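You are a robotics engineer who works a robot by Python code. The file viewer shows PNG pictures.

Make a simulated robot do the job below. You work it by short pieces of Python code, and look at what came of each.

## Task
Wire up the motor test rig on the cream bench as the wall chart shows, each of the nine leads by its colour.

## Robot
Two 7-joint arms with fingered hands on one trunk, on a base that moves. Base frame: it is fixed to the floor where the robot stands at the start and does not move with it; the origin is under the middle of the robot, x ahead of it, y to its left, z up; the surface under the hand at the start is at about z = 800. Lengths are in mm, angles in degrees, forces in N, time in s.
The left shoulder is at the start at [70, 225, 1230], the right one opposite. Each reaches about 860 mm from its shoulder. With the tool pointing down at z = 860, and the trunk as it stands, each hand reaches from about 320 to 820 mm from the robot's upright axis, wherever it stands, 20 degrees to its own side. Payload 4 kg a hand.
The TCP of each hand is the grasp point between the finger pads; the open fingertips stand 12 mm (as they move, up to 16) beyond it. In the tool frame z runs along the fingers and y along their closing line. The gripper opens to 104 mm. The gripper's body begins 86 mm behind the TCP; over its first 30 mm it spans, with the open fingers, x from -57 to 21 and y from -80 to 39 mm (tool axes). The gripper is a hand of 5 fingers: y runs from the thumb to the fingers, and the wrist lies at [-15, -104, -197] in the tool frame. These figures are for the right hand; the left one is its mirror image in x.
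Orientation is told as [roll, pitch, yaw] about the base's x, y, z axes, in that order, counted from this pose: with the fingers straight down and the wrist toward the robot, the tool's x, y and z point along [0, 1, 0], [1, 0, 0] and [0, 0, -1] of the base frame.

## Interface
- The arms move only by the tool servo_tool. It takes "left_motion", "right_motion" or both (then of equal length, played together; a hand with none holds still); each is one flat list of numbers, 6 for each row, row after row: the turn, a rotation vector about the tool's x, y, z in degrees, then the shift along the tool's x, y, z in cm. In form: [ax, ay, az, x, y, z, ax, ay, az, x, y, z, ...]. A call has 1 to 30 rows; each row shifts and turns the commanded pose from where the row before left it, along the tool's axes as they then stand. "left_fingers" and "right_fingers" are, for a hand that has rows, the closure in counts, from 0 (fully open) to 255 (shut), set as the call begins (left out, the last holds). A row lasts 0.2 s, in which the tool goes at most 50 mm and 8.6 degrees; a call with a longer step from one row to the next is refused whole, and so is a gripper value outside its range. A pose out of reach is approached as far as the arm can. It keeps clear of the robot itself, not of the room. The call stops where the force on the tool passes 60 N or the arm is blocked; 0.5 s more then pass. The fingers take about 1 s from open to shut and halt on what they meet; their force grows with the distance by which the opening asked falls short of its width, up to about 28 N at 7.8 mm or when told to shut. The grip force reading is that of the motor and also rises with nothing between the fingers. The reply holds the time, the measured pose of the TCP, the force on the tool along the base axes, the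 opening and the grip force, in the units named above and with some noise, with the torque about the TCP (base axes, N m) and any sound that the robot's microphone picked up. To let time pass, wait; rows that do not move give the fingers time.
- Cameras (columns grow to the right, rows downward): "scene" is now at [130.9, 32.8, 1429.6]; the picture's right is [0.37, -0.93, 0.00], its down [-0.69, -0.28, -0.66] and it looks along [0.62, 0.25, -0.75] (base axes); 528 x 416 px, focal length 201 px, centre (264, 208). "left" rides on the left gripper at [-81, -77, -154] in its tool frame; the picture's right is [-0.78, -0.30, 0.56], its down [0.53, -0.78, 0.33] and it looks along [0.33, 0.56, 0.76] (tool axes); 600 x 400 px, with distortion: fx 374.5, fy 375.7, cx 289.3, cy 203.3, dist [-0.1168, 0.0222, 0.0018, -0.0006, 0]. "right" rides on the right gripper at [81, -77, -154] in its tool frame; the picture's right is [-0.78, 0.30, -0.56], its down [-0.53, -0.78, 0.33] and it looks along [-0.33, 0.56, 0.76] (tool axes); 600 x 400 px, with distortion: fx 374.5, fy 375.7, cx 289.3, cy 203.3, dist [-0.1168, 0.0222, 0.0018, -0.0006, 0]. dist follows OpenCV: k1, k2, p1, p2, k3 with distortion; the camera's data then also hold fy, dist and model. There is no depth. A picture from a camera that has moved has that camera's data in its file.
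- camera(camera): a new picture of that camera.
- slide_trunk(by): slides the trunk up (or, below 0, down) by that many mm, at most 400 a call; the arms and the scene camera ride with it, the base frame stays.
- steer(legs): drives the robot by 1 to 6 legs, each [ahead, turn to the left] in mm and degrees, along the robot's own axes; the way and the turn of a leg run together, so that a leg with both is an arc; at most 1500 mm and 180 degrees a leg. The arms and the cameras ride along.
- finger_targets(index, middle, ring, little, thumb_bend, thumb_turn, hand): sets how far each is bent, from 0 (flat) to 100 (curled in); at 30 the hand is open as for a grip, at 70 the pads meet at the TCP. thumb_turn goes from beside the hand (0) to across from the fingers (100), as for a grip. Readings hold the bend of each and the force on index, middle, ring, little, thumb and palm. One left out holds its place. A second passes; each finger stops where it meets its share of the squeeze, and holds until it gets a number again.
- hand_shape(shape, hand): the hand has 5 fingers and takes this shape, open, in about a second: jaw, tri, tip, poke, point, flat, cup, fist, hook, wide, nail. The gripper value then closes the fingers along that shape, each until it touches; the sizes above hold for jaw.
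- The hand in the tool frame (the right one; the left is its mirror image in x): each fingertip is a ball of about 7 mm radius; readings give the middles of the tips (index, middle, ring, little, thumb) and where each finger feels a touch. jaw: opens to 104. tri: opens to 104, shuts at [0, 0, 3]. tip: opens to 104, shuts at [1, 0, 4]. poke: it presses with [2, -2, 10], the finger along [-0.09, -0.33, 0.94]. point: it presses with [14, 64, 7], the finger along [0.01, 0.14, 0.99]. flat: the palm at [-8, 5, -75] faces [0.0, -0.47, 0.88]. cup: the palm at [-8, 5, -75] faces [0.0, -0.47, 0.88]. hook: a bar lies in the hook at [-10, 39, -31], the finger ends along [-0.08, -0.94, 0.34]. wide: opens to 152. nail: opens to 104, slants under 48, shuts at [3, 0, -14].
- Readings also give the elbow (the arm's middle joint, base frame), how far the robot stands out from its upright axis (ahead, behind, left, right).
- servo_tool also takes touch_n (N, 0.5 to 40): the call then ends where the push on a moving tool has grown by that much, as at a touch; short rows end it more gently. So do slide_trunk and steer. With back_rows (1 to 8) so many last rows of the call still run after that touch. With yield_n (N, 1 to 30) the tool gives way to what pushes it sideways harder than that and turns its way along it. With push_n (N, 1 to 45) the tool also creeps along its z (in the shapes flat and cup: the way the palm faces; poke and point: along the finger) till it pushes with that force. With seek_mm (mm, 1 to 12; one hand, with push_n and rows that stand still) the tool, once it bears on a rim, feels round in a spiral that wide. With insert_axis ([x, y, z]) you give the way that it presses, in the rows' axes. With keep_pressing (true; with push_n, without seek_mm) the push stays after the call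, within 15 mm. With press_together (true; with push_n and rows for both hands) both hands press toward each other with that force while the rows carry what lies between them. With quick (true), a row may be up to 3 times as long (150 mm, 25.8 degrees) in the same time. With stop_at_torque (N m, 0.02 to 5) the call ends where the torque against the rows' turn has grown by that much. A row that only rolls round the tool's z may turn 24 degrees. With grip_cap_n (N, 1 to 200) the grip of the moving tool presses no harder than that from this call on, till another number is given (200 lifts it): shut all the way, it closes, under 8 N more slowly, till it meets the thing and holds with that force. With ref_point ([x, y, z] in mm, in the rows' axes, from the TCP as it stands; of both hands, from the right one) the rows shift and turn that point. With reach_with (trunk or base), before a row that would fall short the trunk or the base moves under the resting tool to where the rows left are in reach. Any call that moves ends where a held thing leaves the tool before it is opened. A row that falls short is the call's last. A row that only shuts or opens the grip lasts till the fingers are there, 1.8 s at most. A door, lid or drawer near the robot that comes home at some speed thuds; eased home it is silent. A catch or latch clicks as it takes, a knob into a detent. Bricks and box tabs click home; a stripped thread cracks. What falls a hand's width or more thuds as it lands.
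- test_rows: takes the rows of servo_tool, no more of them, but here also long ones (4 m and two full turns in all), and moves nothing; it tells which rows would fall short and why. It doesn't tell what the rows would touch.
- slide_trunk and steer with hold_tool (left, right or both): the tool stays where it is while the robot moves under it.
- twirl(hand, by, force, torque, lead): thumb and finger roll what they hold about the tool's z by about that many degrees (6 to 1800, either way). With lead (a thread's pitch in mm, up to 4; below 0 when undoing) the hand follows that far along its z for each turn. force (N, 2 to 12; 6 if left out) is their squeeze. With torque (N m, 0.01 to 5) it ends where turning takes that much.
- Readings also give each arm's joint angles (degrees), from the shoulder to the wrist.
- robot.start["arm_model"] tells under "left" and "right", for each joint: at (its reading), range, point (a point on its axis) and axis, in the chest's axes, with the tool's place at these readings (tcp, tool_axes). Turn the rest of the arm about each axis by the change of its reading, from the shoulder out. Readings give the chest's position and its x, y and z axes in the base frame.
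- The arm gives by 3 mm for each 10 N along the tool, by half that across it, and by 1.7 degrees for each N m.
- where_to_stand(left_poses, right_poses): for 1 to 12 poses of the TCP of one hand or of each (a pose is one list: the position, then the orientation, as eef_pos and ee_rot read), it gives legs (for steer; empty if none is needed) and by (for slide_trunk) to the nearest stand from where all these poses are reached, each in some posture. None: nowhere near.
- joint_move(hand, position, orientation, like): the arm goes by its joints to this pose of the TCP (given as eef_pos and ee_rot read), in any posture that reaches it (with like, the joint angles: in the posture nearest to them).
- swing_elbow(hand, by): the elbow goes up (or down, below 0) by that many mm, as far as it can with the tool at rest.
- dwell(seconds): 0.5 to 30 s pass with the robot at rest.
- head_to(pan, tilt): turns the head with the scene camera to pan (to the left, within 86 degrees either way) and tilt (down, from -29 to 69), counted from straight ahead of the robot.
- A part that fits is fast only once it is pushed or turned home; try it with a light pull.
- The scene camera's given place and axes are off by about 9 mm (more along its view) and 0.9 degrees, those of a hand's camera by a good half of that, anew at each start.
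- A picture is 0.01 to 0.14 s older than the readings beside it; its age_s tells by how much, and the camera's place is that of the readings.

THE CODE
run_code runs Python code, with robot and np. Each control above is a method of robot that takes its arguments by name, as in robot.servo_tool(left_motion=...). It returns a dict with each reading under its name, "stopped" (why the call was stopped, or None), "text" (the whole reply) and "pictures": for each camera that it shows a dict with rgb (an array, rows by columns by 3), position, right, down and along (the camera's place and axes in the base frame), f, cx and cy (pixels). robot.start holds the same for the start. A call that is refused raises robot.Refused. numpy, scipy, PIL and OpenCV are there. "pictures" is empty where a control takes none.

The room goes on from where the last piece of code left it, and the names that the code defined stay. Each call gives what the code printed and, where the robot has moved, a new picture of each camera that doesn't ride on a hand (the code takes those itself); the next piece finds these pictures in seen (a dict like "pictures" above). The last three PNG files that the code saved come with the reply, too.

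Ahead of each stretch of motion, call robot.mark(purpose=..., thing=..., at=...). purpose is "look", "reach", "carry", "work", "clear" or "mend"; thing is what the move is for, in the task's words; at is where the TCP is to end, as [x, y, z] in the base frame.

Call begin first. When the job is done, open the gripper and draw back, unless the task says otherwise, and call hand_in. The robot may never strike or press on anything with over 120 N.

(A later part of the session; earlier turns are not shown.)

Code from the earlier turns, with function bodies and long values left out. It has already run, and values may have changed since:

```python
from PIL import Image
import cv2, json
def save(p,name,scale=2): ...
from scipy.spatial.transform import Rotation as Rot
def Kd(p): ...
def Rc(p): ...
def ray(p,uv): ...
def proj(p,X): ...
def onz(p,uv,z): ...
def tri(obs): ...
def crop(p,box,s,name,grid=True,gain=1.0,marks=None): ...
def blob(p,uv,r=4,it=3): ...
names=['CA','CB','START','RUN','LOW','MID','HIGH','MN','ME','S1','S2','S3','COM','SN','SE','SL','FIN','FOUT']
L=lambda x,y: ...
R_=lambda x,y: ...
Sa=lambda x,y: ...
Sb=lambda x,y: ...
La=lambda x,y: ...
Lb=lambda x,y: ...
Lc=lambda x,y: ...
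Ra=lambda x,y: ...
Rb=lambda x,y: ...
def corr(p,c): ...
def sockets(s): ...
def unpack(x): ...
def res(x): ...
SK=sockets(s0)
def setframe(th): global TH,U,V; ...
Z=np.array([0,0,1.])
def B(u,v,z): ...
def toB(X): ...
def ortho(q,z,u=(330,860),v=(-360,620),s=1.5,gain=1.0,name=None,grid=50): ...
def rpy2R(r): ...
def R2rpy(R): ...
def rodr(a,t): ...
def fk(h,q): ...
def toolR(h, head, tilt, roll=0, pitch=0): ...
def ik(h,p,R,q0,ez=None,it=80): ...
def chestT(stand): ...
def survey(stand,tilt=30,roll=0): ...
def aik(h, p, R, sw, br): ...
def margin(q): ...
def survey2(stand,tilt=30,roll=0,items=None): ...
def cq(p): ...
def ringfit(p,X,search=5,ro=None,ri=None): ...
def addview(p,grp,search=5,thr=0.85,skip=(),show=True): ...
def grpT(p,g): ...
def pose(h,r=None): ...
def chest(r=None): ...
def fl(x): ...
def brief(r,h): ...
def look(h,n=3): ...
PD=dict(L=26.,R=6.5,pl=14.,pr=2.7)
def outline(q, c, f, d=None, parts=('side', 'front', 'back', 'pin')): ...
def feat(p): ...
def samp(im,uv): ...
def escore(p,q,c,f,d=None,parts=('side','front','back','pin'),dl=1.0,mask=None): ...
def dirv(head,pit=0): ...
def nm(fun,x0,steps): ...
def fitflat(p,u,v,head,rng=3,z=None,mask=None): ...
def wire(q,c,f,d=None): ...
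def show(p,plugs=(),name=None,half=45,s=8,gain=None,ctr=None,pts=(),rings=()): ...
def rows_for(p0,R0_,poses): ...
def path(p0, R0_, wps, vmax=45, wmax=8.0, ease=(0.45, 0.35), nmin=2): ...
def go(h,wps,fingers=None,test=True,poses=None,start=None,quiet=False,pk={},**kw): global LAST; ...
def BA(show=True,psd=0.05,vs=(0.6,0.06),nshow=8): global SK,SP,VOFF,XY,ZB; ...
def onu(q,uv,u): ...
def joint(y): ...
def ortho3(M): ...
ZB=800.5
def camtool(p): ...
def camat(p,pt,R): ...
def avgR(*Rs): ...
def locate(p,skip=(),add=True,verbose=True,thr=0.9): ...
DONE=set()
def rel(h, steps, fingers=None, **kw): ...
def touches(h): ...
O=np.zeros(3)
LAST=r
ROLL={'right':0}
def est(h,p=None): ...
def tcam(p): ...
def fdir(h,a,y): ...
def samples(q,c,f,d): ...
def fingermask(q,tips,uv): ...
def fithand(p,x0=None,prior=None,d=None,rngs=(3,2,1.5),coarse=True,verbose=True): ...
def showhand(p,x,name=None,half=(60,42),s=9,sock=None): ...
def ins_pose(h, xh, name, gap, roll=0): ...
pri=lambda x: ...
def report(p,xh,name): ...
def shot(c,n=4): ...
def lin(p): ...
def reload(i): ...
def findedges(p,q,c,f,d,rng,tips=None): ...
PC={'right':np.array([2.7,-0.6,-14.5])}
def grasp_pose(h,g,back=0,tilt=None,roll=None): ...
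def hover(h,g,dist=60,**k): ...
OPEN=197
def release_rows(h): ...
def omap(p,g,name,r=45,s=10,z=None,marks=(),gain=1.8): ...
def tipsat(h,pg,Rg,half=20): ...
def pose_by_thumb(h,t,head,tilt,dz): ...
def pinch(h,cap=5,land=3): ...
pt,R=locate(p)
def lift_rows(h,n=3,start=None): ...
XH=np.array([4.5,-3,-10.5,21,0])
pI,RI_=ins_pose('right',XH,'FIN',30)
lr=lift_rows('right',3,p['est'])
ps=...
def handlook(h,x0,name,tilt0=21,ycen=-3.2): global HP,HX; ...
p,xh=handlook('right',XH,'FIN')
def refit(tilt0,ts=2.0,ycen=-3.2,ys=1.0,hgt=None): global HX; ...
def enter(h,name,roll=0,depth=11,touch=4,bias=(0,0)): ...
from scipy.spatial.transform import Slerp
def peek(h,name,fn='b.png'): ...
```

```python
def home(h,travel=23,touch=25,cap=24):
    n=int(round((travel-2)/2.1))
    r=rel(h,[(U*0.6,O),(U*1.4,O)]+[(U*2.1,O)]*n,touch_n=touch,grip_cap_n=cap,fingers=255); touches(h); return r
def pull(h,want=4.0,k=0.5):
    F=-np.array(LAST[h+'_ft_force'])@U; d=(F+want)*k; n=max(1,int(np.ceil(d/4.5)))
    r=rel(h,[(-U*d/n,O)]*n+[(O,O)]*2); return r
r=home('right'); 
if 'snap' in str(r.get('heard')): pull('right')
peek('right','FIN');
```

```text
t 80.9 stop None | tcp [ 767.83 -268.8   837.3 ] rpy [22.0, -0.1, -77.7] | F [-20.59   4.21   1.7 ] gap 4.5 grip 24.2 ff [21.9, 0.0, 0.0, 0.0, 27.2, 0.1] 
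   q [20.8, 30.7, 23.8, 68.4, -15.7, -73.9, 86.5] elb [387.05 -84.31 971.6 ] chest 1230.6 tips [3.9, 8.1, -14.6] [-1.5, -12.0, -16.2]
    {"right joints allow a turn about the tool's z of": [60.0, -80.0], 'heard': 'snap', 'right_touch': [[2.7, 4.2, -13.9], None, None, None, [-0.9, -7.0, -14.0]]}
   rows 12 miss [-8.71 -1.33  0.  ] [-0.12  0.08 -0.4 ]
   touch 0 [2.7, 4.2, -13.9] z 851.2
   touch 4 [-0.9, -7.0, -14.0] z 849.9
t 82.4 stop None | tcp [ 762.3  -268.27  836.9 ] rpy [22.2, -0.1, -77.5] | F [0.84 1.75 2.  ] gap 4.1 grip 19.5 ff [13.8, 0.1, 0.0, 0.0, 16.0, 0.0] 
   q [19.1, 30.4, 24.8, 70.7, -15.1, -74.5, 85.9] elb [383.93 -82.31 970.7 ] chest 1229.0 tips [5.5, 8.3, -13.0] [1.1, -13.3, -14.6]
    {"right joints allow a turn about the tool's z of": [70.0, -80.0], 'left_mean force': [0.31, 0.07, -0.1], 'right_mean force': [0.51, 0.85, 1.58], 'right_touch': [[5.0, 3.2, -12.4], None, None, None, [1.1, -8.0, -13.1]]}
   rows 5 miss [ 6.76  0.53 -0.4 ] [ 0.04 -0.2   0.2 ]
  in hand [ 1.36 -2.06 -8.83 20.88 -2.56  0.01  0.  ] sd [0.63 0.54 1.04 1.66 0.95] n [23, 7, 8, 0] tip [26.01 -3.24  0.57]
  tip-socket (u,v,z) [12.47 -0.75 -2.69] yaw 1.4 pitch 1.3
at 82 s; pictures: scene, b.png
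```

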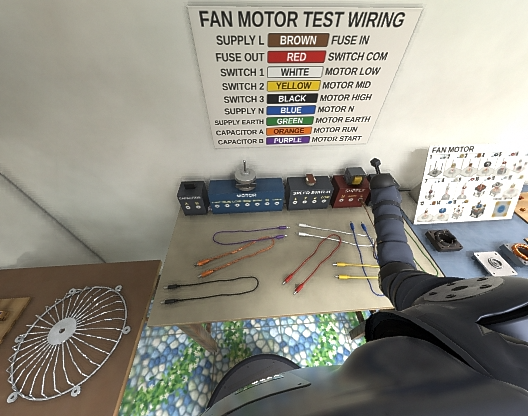

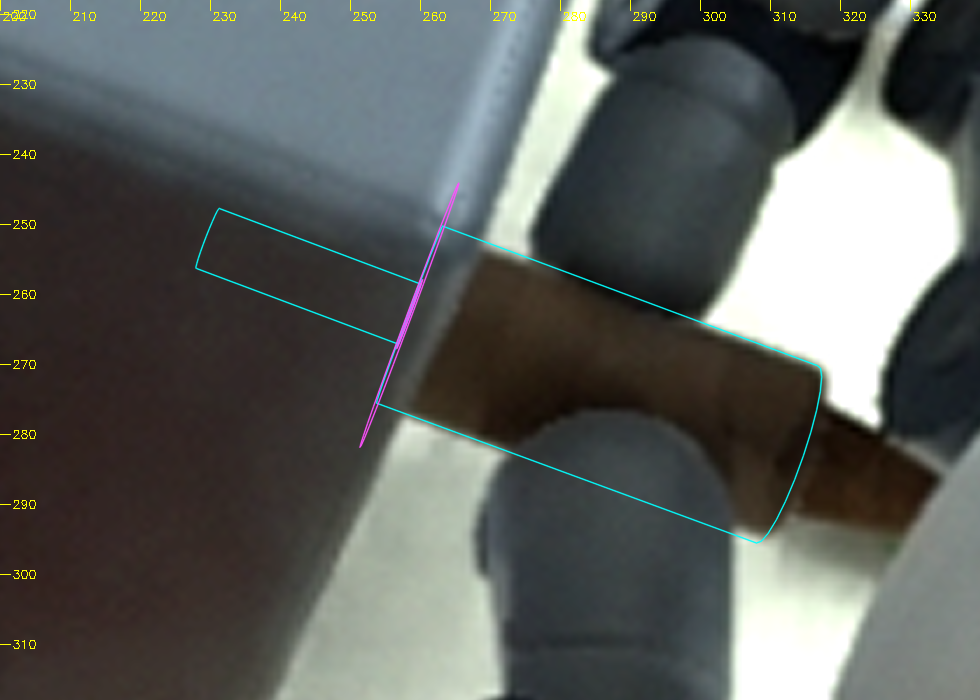

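```python
r=rel('right',[(-U*2,O),(O,O),(O,O)]); DONE.add('FIN')
def release(h,what):
    p,R=pose(h); F=np.array(LAST.get(h+'_mean force',[0,0,0]))@U; a=p+U*max(F,0)*0.4
    rr=[(a,R),(a,R),(a+Z*3,R),(a+Z*13-U*3,R)]
    robot.mark(purpose='clear',thing=what,at=fl(rr[-1][0]))
    return go(h,None,poses=rr,fingers=OPEN,grip_cap_n=5,test=False)
if r['right_mean force']@U>2: release('right','brown lead in FUSE IN')
PC['left']=PC['right']*[-1,1,1]; ROLL['left']=0; TILT=22
g=(642,160,-84); ph,Rh=hover('left',g)
robot.mark(purpose='reach',thing='purple lead, first plug',at=fl(ph))
r=robot.hand_shape(shape='nail',hand='left'); LAST=r
psL=path(*pose('left'),[(B(520,470,1050),toolR('left',-80,10)),(B(620,250,925),toolR('left',-84,22)),(ph,Rh)])
p0,R0_=pose('right'); psR=path(p0,R0_,[(p0+Z*50-U*45+V*10,toolR('right',3,22)),(B(630,-170,935),toolR('right',25,22))],vmax=25)
psR=psR+[psR[-1]]*(len(psL)-len(psR)); print(len(psL))
def go2(psL,psR,test=True,**kw):
    global LAST
    a=dict(left_motion=rows_for(*pose('left'),psL),right_motion=rows_for(*pose('right'),psR))
    t=robot.test_rows(**a)['text']
    if not t.startswith('every row'): print('NOT MOVED:',t); return None
    r=robot.servo_tool(**a,**kw); LAST=r; brief(r,'left'); brief(r,'right'); return r
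print(robot.test_rows(left_motion=rows_for(*pose('left'),psL),right_motion=rows_for(*pose('right'),psR))['text'])
```

```text
t 83.1 stop None | tcp [ 762.59 -267.93  836.8 ] rpy [22.2, -0.1, -77.5] | F [ 3.93 -0.34  2.2 ] gap 3.9 grip 23.4 ff [22.3, 0.0, 0.0, 0.1, 22.6, 0.1] 
   q [19.1, 30.3, 24.7, 70.9, -15.2, -74.5, 85.9] elb [381.26 -80.63 969.9 ] chest 1230.0 tips [3.8, 6.9, -13.2] [1.0, -12.9, -15.9]
    {"right joints allow a turn about the tool's z of": [70.0, -80.0], 'left_mean force': [-0.09, -0.2, 0.06], 'right_mean force': [4.17, 1.25, 1.61], 'right_touch': [[4.0, 4.2, -13.0], None, None, None, [1.5, -8.1, -13.8]]}
   rows 3 miss [ 2.29  0.34 -0.1 ] [0. 0. 0.]
t 84.4 stop None | tcp [ 761.02 -269.3   848.6 ] rpy [22.2, -0.1, -77.5] | F [ 0.49 -0.12  0.8 ] gap 25.5 grip 0.1 ff [0.1, 0.0, 0.1, 0.0, 0.0, 0.0] 
   q [18.9, 30.5, 25.2, 73.0, -14.8, -76.4, 84.9] elb [380.48 -84.25 969.8 ] chest 1229.1 tips [1.8, 20.0, -13.4] [2.1, -21.4, -15.1]
    {"right joints allow a turn about the tool's z of": [70.0, -80.0]}
   rows 4 miss [-0.31 -1.37 -1.2 ] [0. 0. 0.]
17
every row is in reach
left fingertips at the last pose, as now bent (base frame): [[634.0, 345.0, 849.0], [567.0, 349.0, 888.0], [558.0, 364.0, 890.0], [553.0, 377.0, 891.0], [523.0, 306.0, 849.0]]
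right fingertips at the last pose, as now bent (base frame): [[661.0, -32.0, 949.0], [629.0, -29.0, 976.0], [614.0, -37.0, 977.0], [603.0, -45.0, 979.0], [638.0, -1.0, 950.0]]
at 85 s; pictures: scene
```

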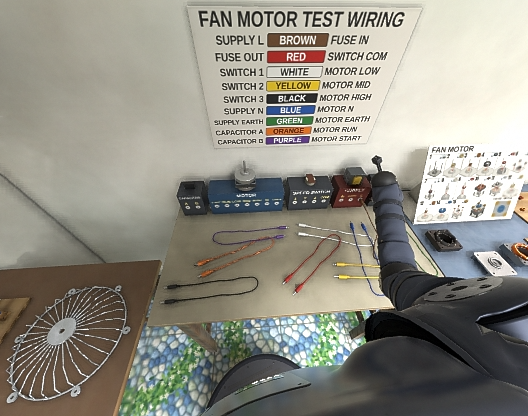

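```python
r=go2(psL,psR,left_fingers=OPEN)
p=look('left'); pt,R=locate(p); x,s_=fitflat(p,*g,rng=7); print(x,s_); save(p,'a.png',2)
show(p,[(B(x[0],x[1],ZB+PD['R']),dirv(x[2]))],'b.png',half=(90,70),s=7,pts=[pt+R@p['tips'][i] for i in(0,4)]);
ps_=shot('scene',3); ortho(cq(ps_),ZB+4,u=(340,830),v=(-380,600),name='c.png');
```

```text
t 91.4 stop None | tcp [640.52 179.45 851.9 ] rpy [-22.0, 0.1, 19.8] | F [-0.51  0.43 -0.6 ] gap 23.6 grip 0.1 ff [0.0, 0.0, 0.0, 0.0, 0.1, 0.0] 
   q [51.8, -4.8, -79.1, 75.4, 21.5, -59.9, 79.1] elb [ 351.51  512.39 1030.5 ] chest 1229.6 tips [-2.6, 19.5, -14.1] [-1.6, -19.3, -13.8]
    {"left joints allow a turn about the tool's z of": [40.0, -30.0], "right joints allow a turn about the tool's z of": [30.0, -250.0]}
t 91.4 stop None | tcp [ 631.15 -169.71  936.7 ] rpy [22.4, -0.2, -51.5] | F [ 0.05 -0.63 -0.6 ] gap 24.5 grip 0.0 ff [0.1, 0.0, 0.0, 0.0, 0.1, 0.0] 
   q [-7.1, 25.1, 37.6, 122.1, 6.6, -91.7, 63.4] elb [247.2  -98.41 939.  ] chest 1229.6 tips [1.8, 20.0, -13.4] [3.1, -19.8, -15.7]
    {"left joints allow a turn about the tool's z of": [40.0, -30.0], "right joints allow a turn about the tool's z of": [30.0, -250.0]}
  rings ['RUN', 'LOW', 'MID', 'HIGH', 'MN', 'ME', 'S1', 'S2', 'S3', 'COM'] shift [-0.24  0.72  0.37] rot [ 0.02 -0.01 -0.  ] res 0.13
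[641.51 158.53 -82.79] 2.4346047075659127
at 91 s; pictures: scene, a.png, b.png, c.png
```

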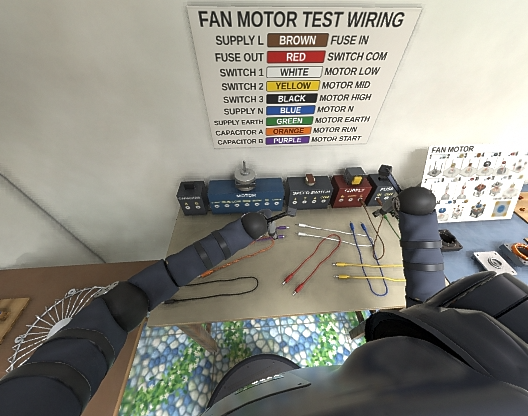

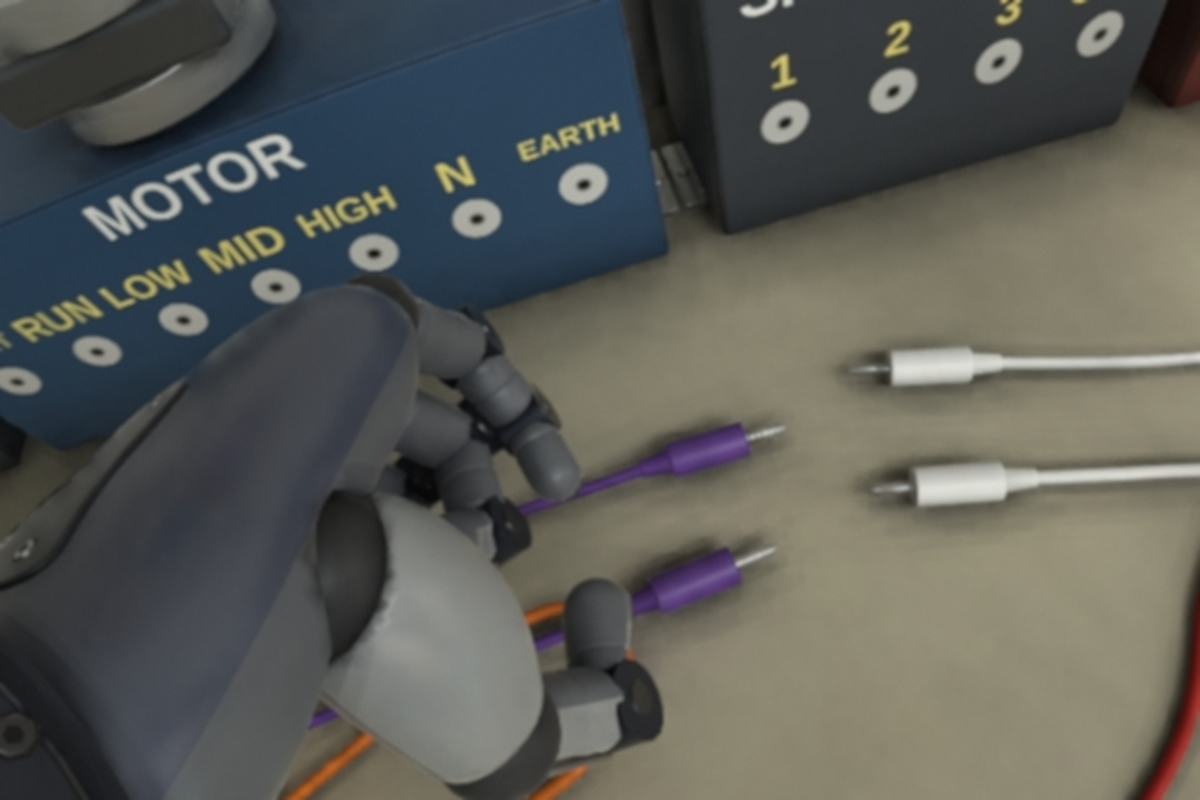

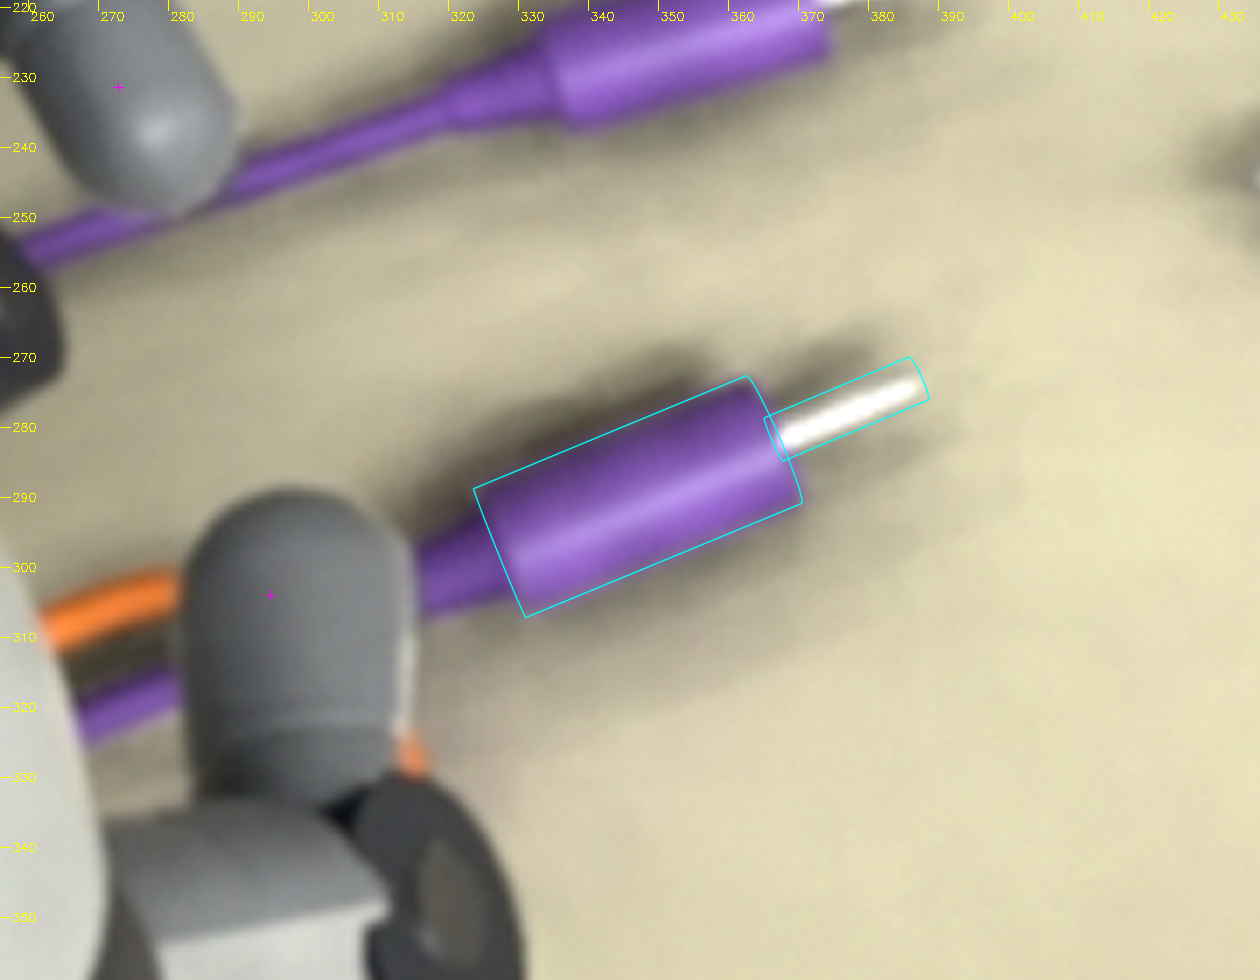

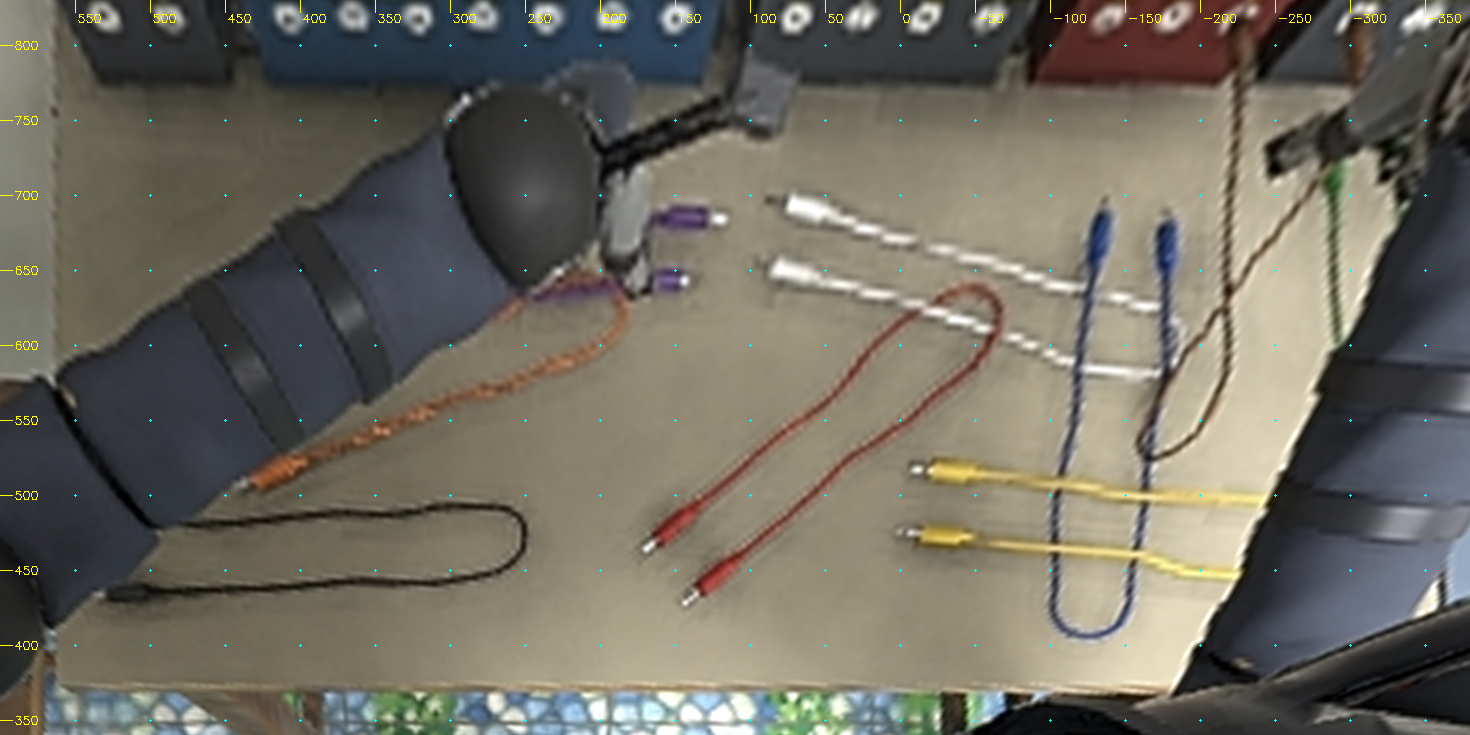

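```python
BA(vs=(0.5,0.08),nshow=3)
pt,R=locate(p,add=False); x,s_=fitflat(p,*x,rng=2); print(x)
def descend(h,p,g,what,back=1.0,tilt=None,roll=None,lat=0):
    pg,Rg=grasp_pose(h,g,back,tilt,roll); pg=pg+Rg[:,1]*lat
    robot.mark(purpose='reach',thing=what,at=fl(pg))
    ps=path(*p['est'],[(pg+Z*18-dirv(g[2])*2,Rg),(pg+Z*1.5,Rg)],vmax=17,wmax=5,ease=(0.6,0.25))
    r=go(h,None,poses=ps,start=p['est']); touches(h); return pg,Rg
def preview(h,g,tilt=None,fn='b.png'):
    tilt=tilt or TILT; s=1 if h=='right' else -1
    p=look(h); pt,R=locate(p); c=(B(g[0],g[1],ZB+6)-pt)@R
    xh=fithand(p,[*c,tilt,0],prior=lambda x:[((pt+R@x[:3])[2]-ZB-6)/0.3,(x[3]-tilt)/1]); showhand(p,xh,fn,half=(75,60),s=6)
    f=R@fdir(h,xh[3],xh[4]); d=pt+R@xh[:3]-(pt+R@PC[h]); print('  plug from pinch centre: along %.1f, side(+index) %.1f, tips above touch %.1f'%(d@f,d@R[:,1],(pt+R@PC[h])[2]-ZB-9.7)); return p,xh
g=tuple(x); descend('left',p,g,'purple lead, first plug'); p,xh=preview('left',g)
```

```text
scene [ -0.22   7.28 -12.34   0.74   0.15  -0.46] +- [1.18 1.86 0.79 0.12 0.08 0.06]
left [-3.3  -0.67 -1.05 -0.07 -0.47 -0.25] +- [0.72 0.99 0.74 0.12 0.07 0.06]
right [ 3.77  1.25  9.8   0.28  0.35 -0.  ] +- [0.48 0.6  0.66 0.06 0.04 0.05]
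[  13.69  775.32  848.86   40.01  511.51  397.47   83.21 -110.62 -264.43] +- [0.05 0.39 0.8  0.03 0.56 0.51 0.48 0.54 0.61]
zb 800.31 0.68 cost 68.7
('right', 7, array([ 0.23, -0.81]), 0.61)
('right', 2, array([-0.6 , -0.66]), 0.64)
('left', 10, array([-0.14,  0.06]), 0.15)
  rings ['RUN', 'LOW', 'MID', 'HIGH', 'MN', 'ME', 'S1', 'S2', 'S3', 'COM'] shift [-0.16  0.13  0.12] rot [ 0.01 -0.   -0.01] res 0.1
[641.46 159.15 -82.81]
t 93.0 stop None | tcp [642.39 156.11 796.4 ] rpy [-22.2, -0.2, 20.8] | F [0.02 0.1  0.2 ] gap 23.6 grip 0.0 ff [0.0, 0.0, 0.0, 0.0, 0.1, 0.1] 
   q [52.3, -9.8, -88.5, 64.0, 19.5, -51.2, 87.7] elb [ 354.27  481.75 1032.5 ] chest 1228.8 tips [-2.6, 19.5, -14.1] [-1.6, -19.3, -13.8]
    {"left joints allow a turn about the tool's z of": [80.0, -10.0]}
   rows 6 miss [ 0.09 -1.2  -0.66] [-0.12 -0.26 -0.08]
  rings ['MID', 'HIGH', 'MN', 'ME'] shift [0.21 0.   0.94] rot [ 0.05 -0.01 -0.02] res 0.14
  in hand [-1.11 -1.47 -8.61 22.17  1.19 -0.19 -0.47] sd [0.15 0.15 0.26 0.9  0.62] n [34, 15, 4, 8] tip [-25.55  -0.92   1.35]
  plug from pinch centre: along 0.7, side(+index) -0.9, tips above touch 2.3
at 93 s; pictures: scene, b.png
```

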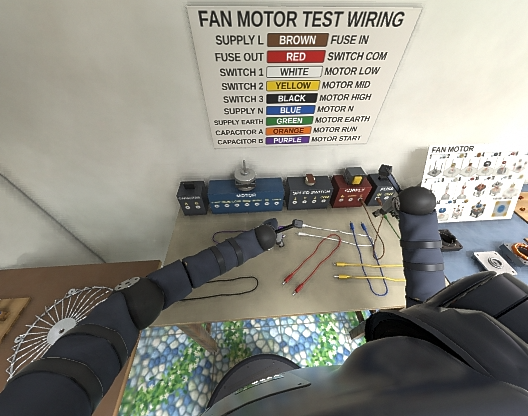

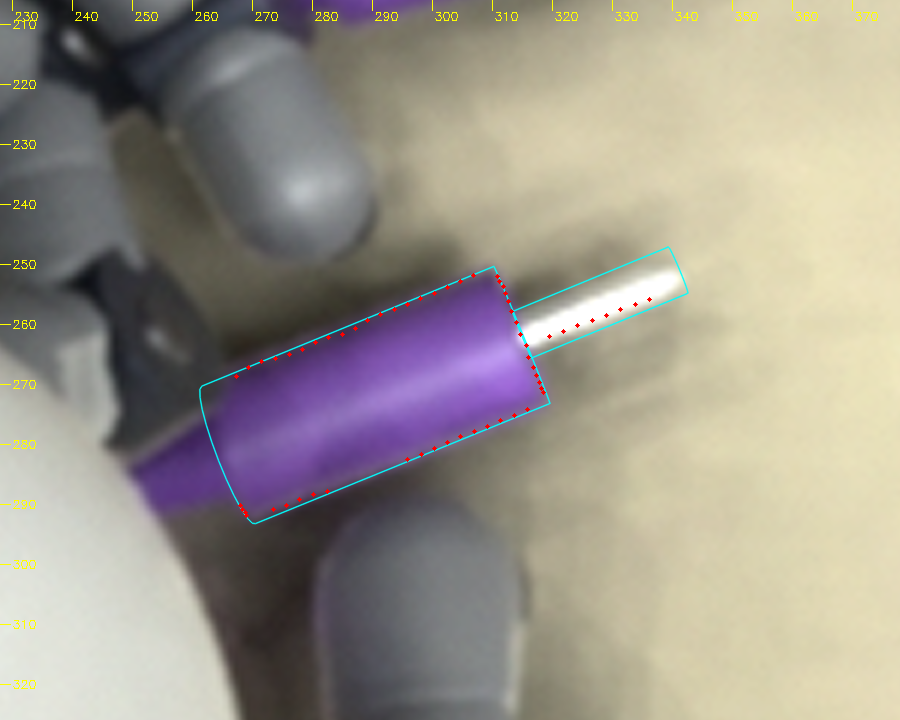

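```python
def gripcheck(h,x0,tilt=None,fn='b.png'):
    tilt=tilt or TILT; p=look(h); pt,R=locate(p); xh=fithand(p,x0,prior=lambda x:[(x[1]+3)/1.5,(x[3]-tilt)/3]); hg=ZB+6-pt[2]
    print('  axis over bench',round((pt+R@xh[:3])[2]-ZB,1),'height over TCP if on bench',round(hg,1)); showhand(p,xh,fn,half=(75,60),s=6); return p,xh,hg
pinch('left'); p,xh,HG=gripcheck('left',[-2,-3,-11,22,0])
def carry_path(h,p,xh,name,via,gap=30,roll=0,tilt=None,vmax=42):
    X=xh.copy(); X[3]=tilt or TILT; pI,RI_=ins_pose(h,X,name,gap,roll)
    lr=lift_rows(h,3,p['est'])
    wps=[(B(*w[:3]),toolR(h,w[3],X[3],w[4] if len(w)>4 else 0)) for w in via]+[(pI-U*25+Z*10,RI_),(pI,RI_)]
    ps=lr+path(*lr[-1],wps,vmax=vmax,ease=(0.35,0.3))
    pe=ins_pose(h,X,name,-20,roll)
    t=robot.test_rows(**{h+'_motion':rows_for(*p['est'],(ps+[pe])[-30:] if len(ps)<30 else ps)})['text']; print(len(ps),t.split('\n')[0]); return ps
ps=carry_path('left',p,xh,'CB',[(660,250,880,-60),(680,410,880,-15)])
```

```text
t 93.8 stop None | tcp [642.73 157.06 793.5 ] rpy [-22.2, -0.2, 20.8] | F [-1.11 -0.35  1.7 ] gap 23.5 grip 0.1 ff [0.0, 0.0, 0.1, 0.0, 1.4, 0.1] 
   q [52.0, -10.0, -88.5, 63.5, 19.2, -50.8, 87.7] elb [ 355.31  481.8  1030.8 ] chest 1228.9 tips [-2.6, 19.5, -14.1] [-1.6, -19.3, -13.8]
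    {"left joints allow a turn about the tool's z of": [80.0, -10.0], 'left_mean force': [-0.02, 0.06, 0.26], 'left_touch': [None, None, None, None, [2.5, -22.0, -8.8]], 'right_mean force': [0.02, 0.37, 0.22]}
   rows 3 miss [ 0.33  0.95 -2.9 ] [0. 0. 0.]
   touch 4 [2.5, -22.0, -8.8] z 800.6
t 95.3 stop None | tcp [642.65 156.77 793.  ] rpy [-22.2, -0.2, 20.8] | F [-0.6  -0.37  2.2 ] gap 7.8 grip 4.9 ff [4.7, 0.1, 0.0, 0.0, 4.5, 0.1] 
   q [51.9, -10.0, -88.5, 63.4, 19.1, -50.7, 87.8] elb [ 353.6   480.67 1031.9 ] chest 1228.8 tips [-4.0, 10.1, -13.8] [-2.1, -13.0, -15.7]
    {"left joints allow a turn about the tool's z of": [80.0, -10.0], 'left_touch': [[-1.9, 6.2, -11.2], None, None, None, [-2.0, -7.4, -13.9]]}
   rows 1 miss [-0.07 -0.29 -0.5 ] [0. 0. 0.]
   touch 0 [-1.9, 6.2, -11.2] z 804.1
   touch 4 [-2.0, -7.4, -13.9] z 806.6
  rings ['MID', 'HIGH', 'MN', 'ME'] shift [-0.25 -0.06  0.46] rot [ 0.04 -0.01 -0.  ] res 0.2
  in hand [ -2.03  -3.   -10.16  22.67   2.17  -0.19  -0.37] sd [0.62 0.51 1.   2.24 1.14] n [23, 15, 7, 8] tip [-26.38  -1.99   0.01]
  axis over bench 3.9 height over TCP if on bench 12.2
17 every row is in reach
at 96 s; pictures: scene, b.png
```

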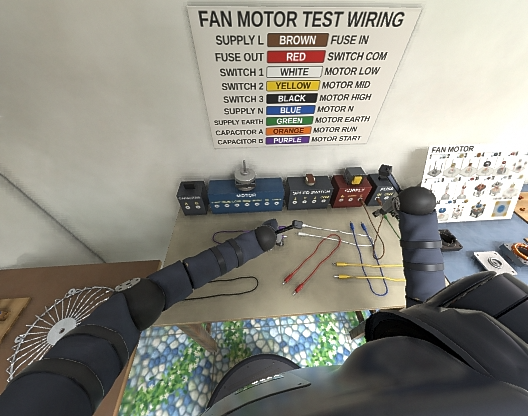

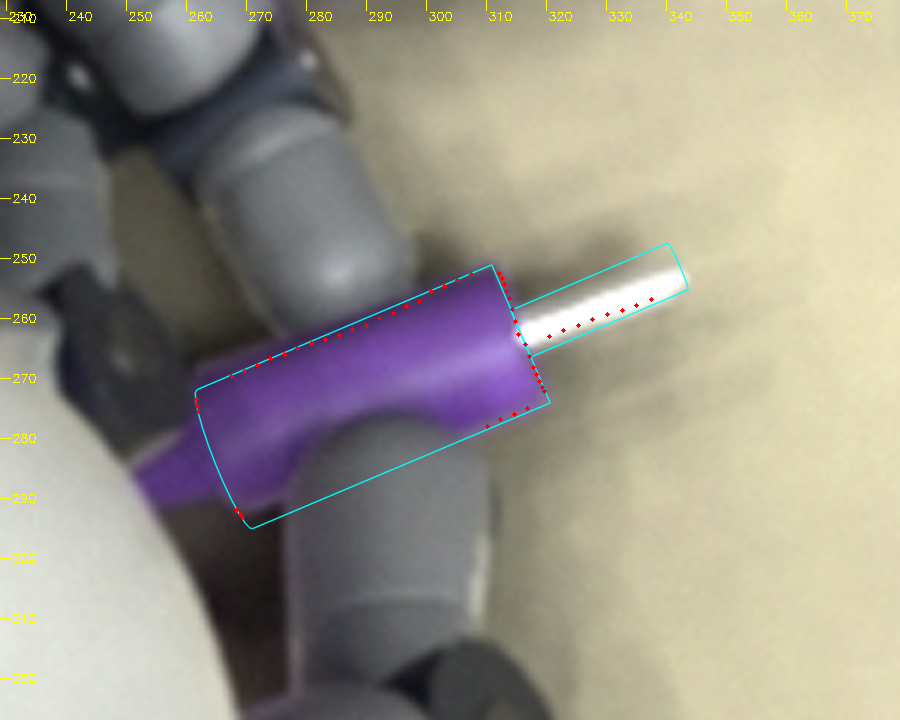

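```python
def carry(h,p,ps,what):
    robot.mark(purpose='carry',thing=what,at=fl(ps[-1][0]))
    r=go(h,None,poses=ps,start=p['est'],grip_cap_n=6,test=False); touches(h); return r
def handlook(h,x0,name,tilt0=None,hgt=None,ycen=-3.3):
    global HP,HX
    tilt0=tilt0 or TILT
    p=look(h,4); pt,R=locate(p); xh=fithand(p,x0,prior=lambda x:[(x[1]-ycen)/1.5,(x[3]-tilt0)/5]); HP,HX=p,xh
    xh=refit(tilt0,hgt=hgt,ycen=ycen,ys=1.5); report(p,xh,name)
    a=showhand(p,xh,None,half=(60,42),s=6); b=cv2.resize(np.clip(p['rgb']*1.4,0,255).astype(np.uint8),(756,504),interpolation=cv2.INTER_CUBIC)
    Image.fromarray(np.hstack([a,b])).save('a.png'); return p,xh
carry('left',p,ps,'purple lead to CAPACITOR B'); p,xh=handlook('left',xh,'CB',hgt=HG-0.4)
```

```text
t 99.7 stop None | tcp [718.88 473.11 837.1 ] rpy [-21.6, -0.2, 101.3] | F [ 0.36 -0.19  0.  ] gap 6.3 grip 3.0 ff [3.7, 0.1, 0.0, 0.0, 3.9, 0.1] 
   q [57.5, -1.9, -72.4, 53.8, 11.4, -90.2, 131.9] elb [ 365.25  534.86 1056.5 ] chest 1229.3 tips [-3.7, 9.3, -12.8] [-2.1, -12.8, -15.6]
    {"left joints allow a turn about the tool's z of": [200.0, -40.0], 'left_touch': [[-2.7, 4.0, -12.0], None, None, None, [-2.1, -7.1, -13.9]]}
   rows 17 miss [-2.06 -1.31 -1.58] [ 0.12  0.43 -0.21]
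   touch 0 [-2.7, 4.0, -12.0] z 849.3
   touch 4 [-2.1, -7.1, -13.9] z 850.8
  rings ['CA', 'CB'] shift [-0.68  1.78  0.39] rot [ 0.   -0.01  0.01] res 0.14
  in hand [-2.22 -2.93 -9.53 23.53 -2.11 -0.1  -0.13] sd [0.66 0.55 1.06 2.42 1.13] n [24, 15, 8, 16] tip [-26.41  -3.9    1.  ]
  in hand [ -3.04  -3.6  -10.88  21.38  -3.12  -0.14  -0.13] sd [0.34 0.3  0.58 1.3  0.69] n [24, 15, 8, 16] tip [-27.59  -5.04  -1.27]
  tip-socket (u,v,z) [-31.86  -2.42   0.27] yaw -5.5 pitch 0.2
at 100 s; pictures: scene, a.png
```

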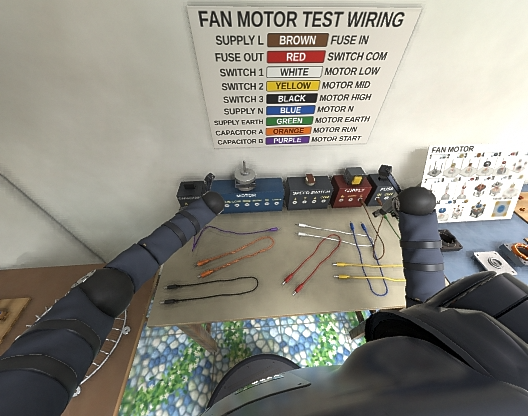

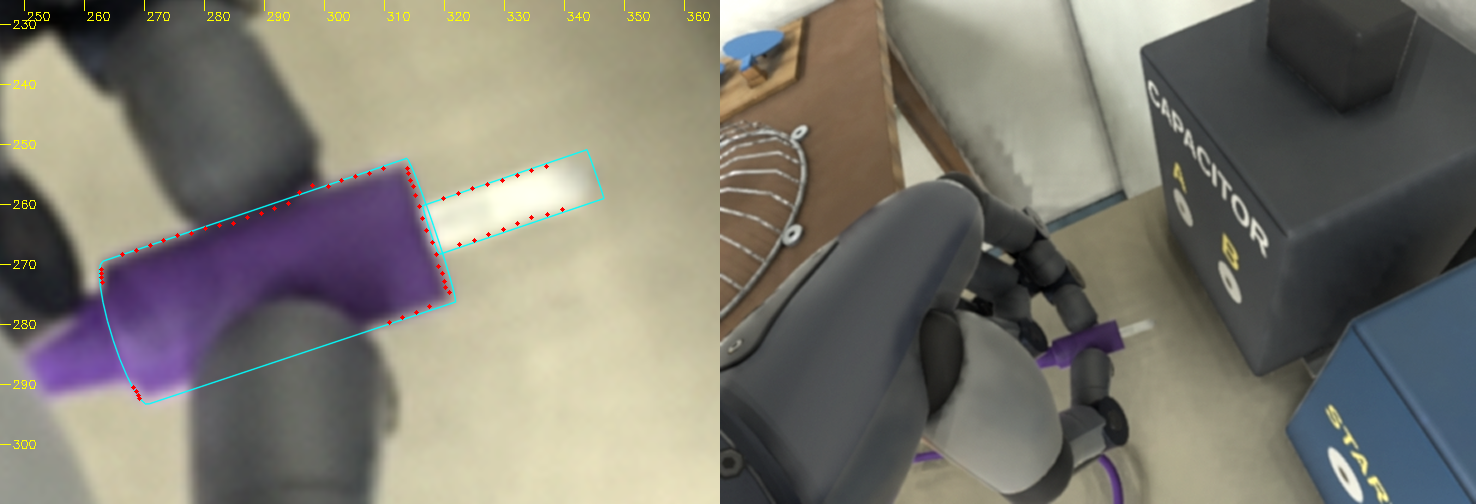

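```python
BA(vs=(0.5,0.08),nshow=4)
locate(HP,add=False); refit(22,hgt=HG-0.6,ycen=-2.8,ys=1.5)
robot.mark(purpose='work',thing='purple lead into CAPACITOR B',at=fl(ins_pose('left',HX,'CB',-13.6)[0]))
dd=enter('left','CB'); peek('left','CB');
```

```text
scene [ -0.1    6.77 -12.46   0.74   0.19  -0.42] +- [1.18 1.83 0.75 0.12 0.08 0.06]
left [-3.14 -1.44 -1.41 -0.04 -0.53 -0.18] +- [0.54 0.71 0.66 0.11 0.06 0.05]
right [4.19 0.68 9.76 0.25 0.37 0.04] +- [0.42 0.52 0.62 0.06 0.04 0.04]
[  13.63  775.49  849.19   40.01  511.85  397.8    83.5  -110.33 -264.15] +- [0.05 0.37 0.73 0.03 0.5  0.46 0.45 0.52 0.6 ]
zb 800.32 0.68 cost 74.2
('left', 10, array([0.35, 0.62]), 0.51)
('left', 4, array([-0.11, -0.73]), 0.53)
('left', 4, array([0.27, 0.33]), 0.33)
('left', 2, array([-1.52, -1.15]), 1.36)
  rings ['CA', 'CB'] shift [-0.39  0.84  0.17] rot [-0. -0.  0.] res 0.14
  in hand [ -3.27  -3.18 -10.94  21.91  -3.02  -0.03   0.06] sd [0.34 0.34 0.57 1.32 0.75] n [20, 15, 8, 7] tip [-27.73  -4.57  -1.11]
  tip-socket (u,v,z) [-31.99  -2.48  -0.38] yaw -5.3 pitch -0.4
t 103.3 stop None | tcp [762.84 476.34 836.8 ] rpy [-22.1, 0.3, 106.7] | F [-1.04 -0.88 -0.1 ] gap 5.8 grip 4.3 ff [4.6, 0.0, 0.1, 0.1, 5.4, 0.0] 
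   q [66.6, -18.5, -81.7, 16.8, 24.5, -75.0, 132.5] elb [ 394.09  448.05 1110.  ] chest 1229.6 tips [-3.7, 9.3, -12.8] [-2.1, -12.8, -15.6]
    {"left joints allow a turn about the tool's z of": [170.0, 0.0], 'left_touch': [[-0.6, 4.2, -9.2], None, None, None, [0.9, -7.7, -9.5]]}
   rows 16 miss [ 1.2   1.27 -1.01] [-0.23 -0.27  0.04]
   touch 0 [-0.6, 4.2, -9.2] z 845.5
   touch 4 [0.9, -7.7, -9.5] z 845.3
  tool beyond face contact [12.88  1.27 -1.01]
  in hand [-0.8  -4.1  -9.55 22.11  5.42 -0.05 -0.02] sd [0.54 0.5  1.02 1.68 0.92] n [19, 15, 5, 3] tip [-25.15  -1.61   0.34]
  tip-socket (u,v,z) [11.55  3.81 -3.1 ] yaw 8.5 pitch -0.1
at 104 s; pictures: scene, b.png
```

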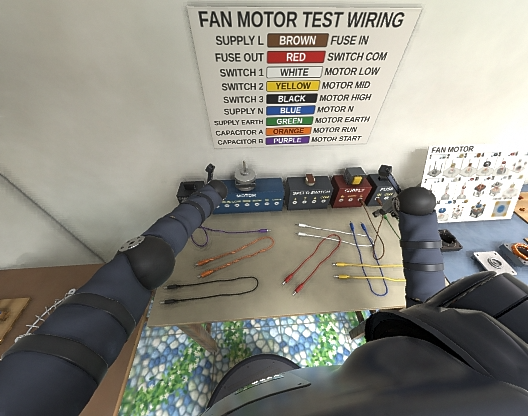

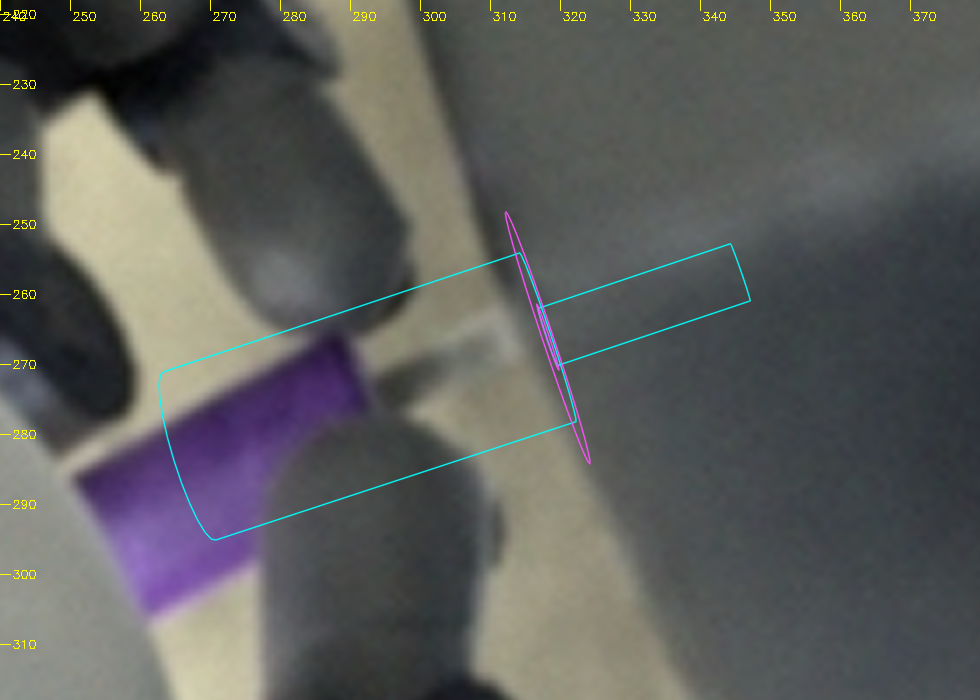

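```python
p=look('left',6); pt,R=locate(p,skip=names); P13=p
xh=fithand(p,[9,-5,-12,22,5],prior=lambda x:[(x[3]-22)/8,(x[2]+12)/4]); report(p,xh,'CB')
a=showhand(p,xh,'a.png',half=(70,55),s=9); save(p,'b.png',2)
ps_=shot('scene',8); show(ps_,[],'c.png',ctr=(205,200),half=(40,35),s=14,rings=[SK['CB']],gain=1.4);
```

```text
in hand [ 5.73 -3.64 -9.88 25.52 10.   -0.1  -0.04] sd [0.79 0.52 1.03 4.17 1.82] n [20, 8, 8, 7] tip [-17.73   0.95   1.33]
  tip-socket (u,v,z) [ 4.89  6.06 -6.8 ] yaw 13.1 pitch -3.5
at 104 s; pictures: a.png, b.png, c.png
```

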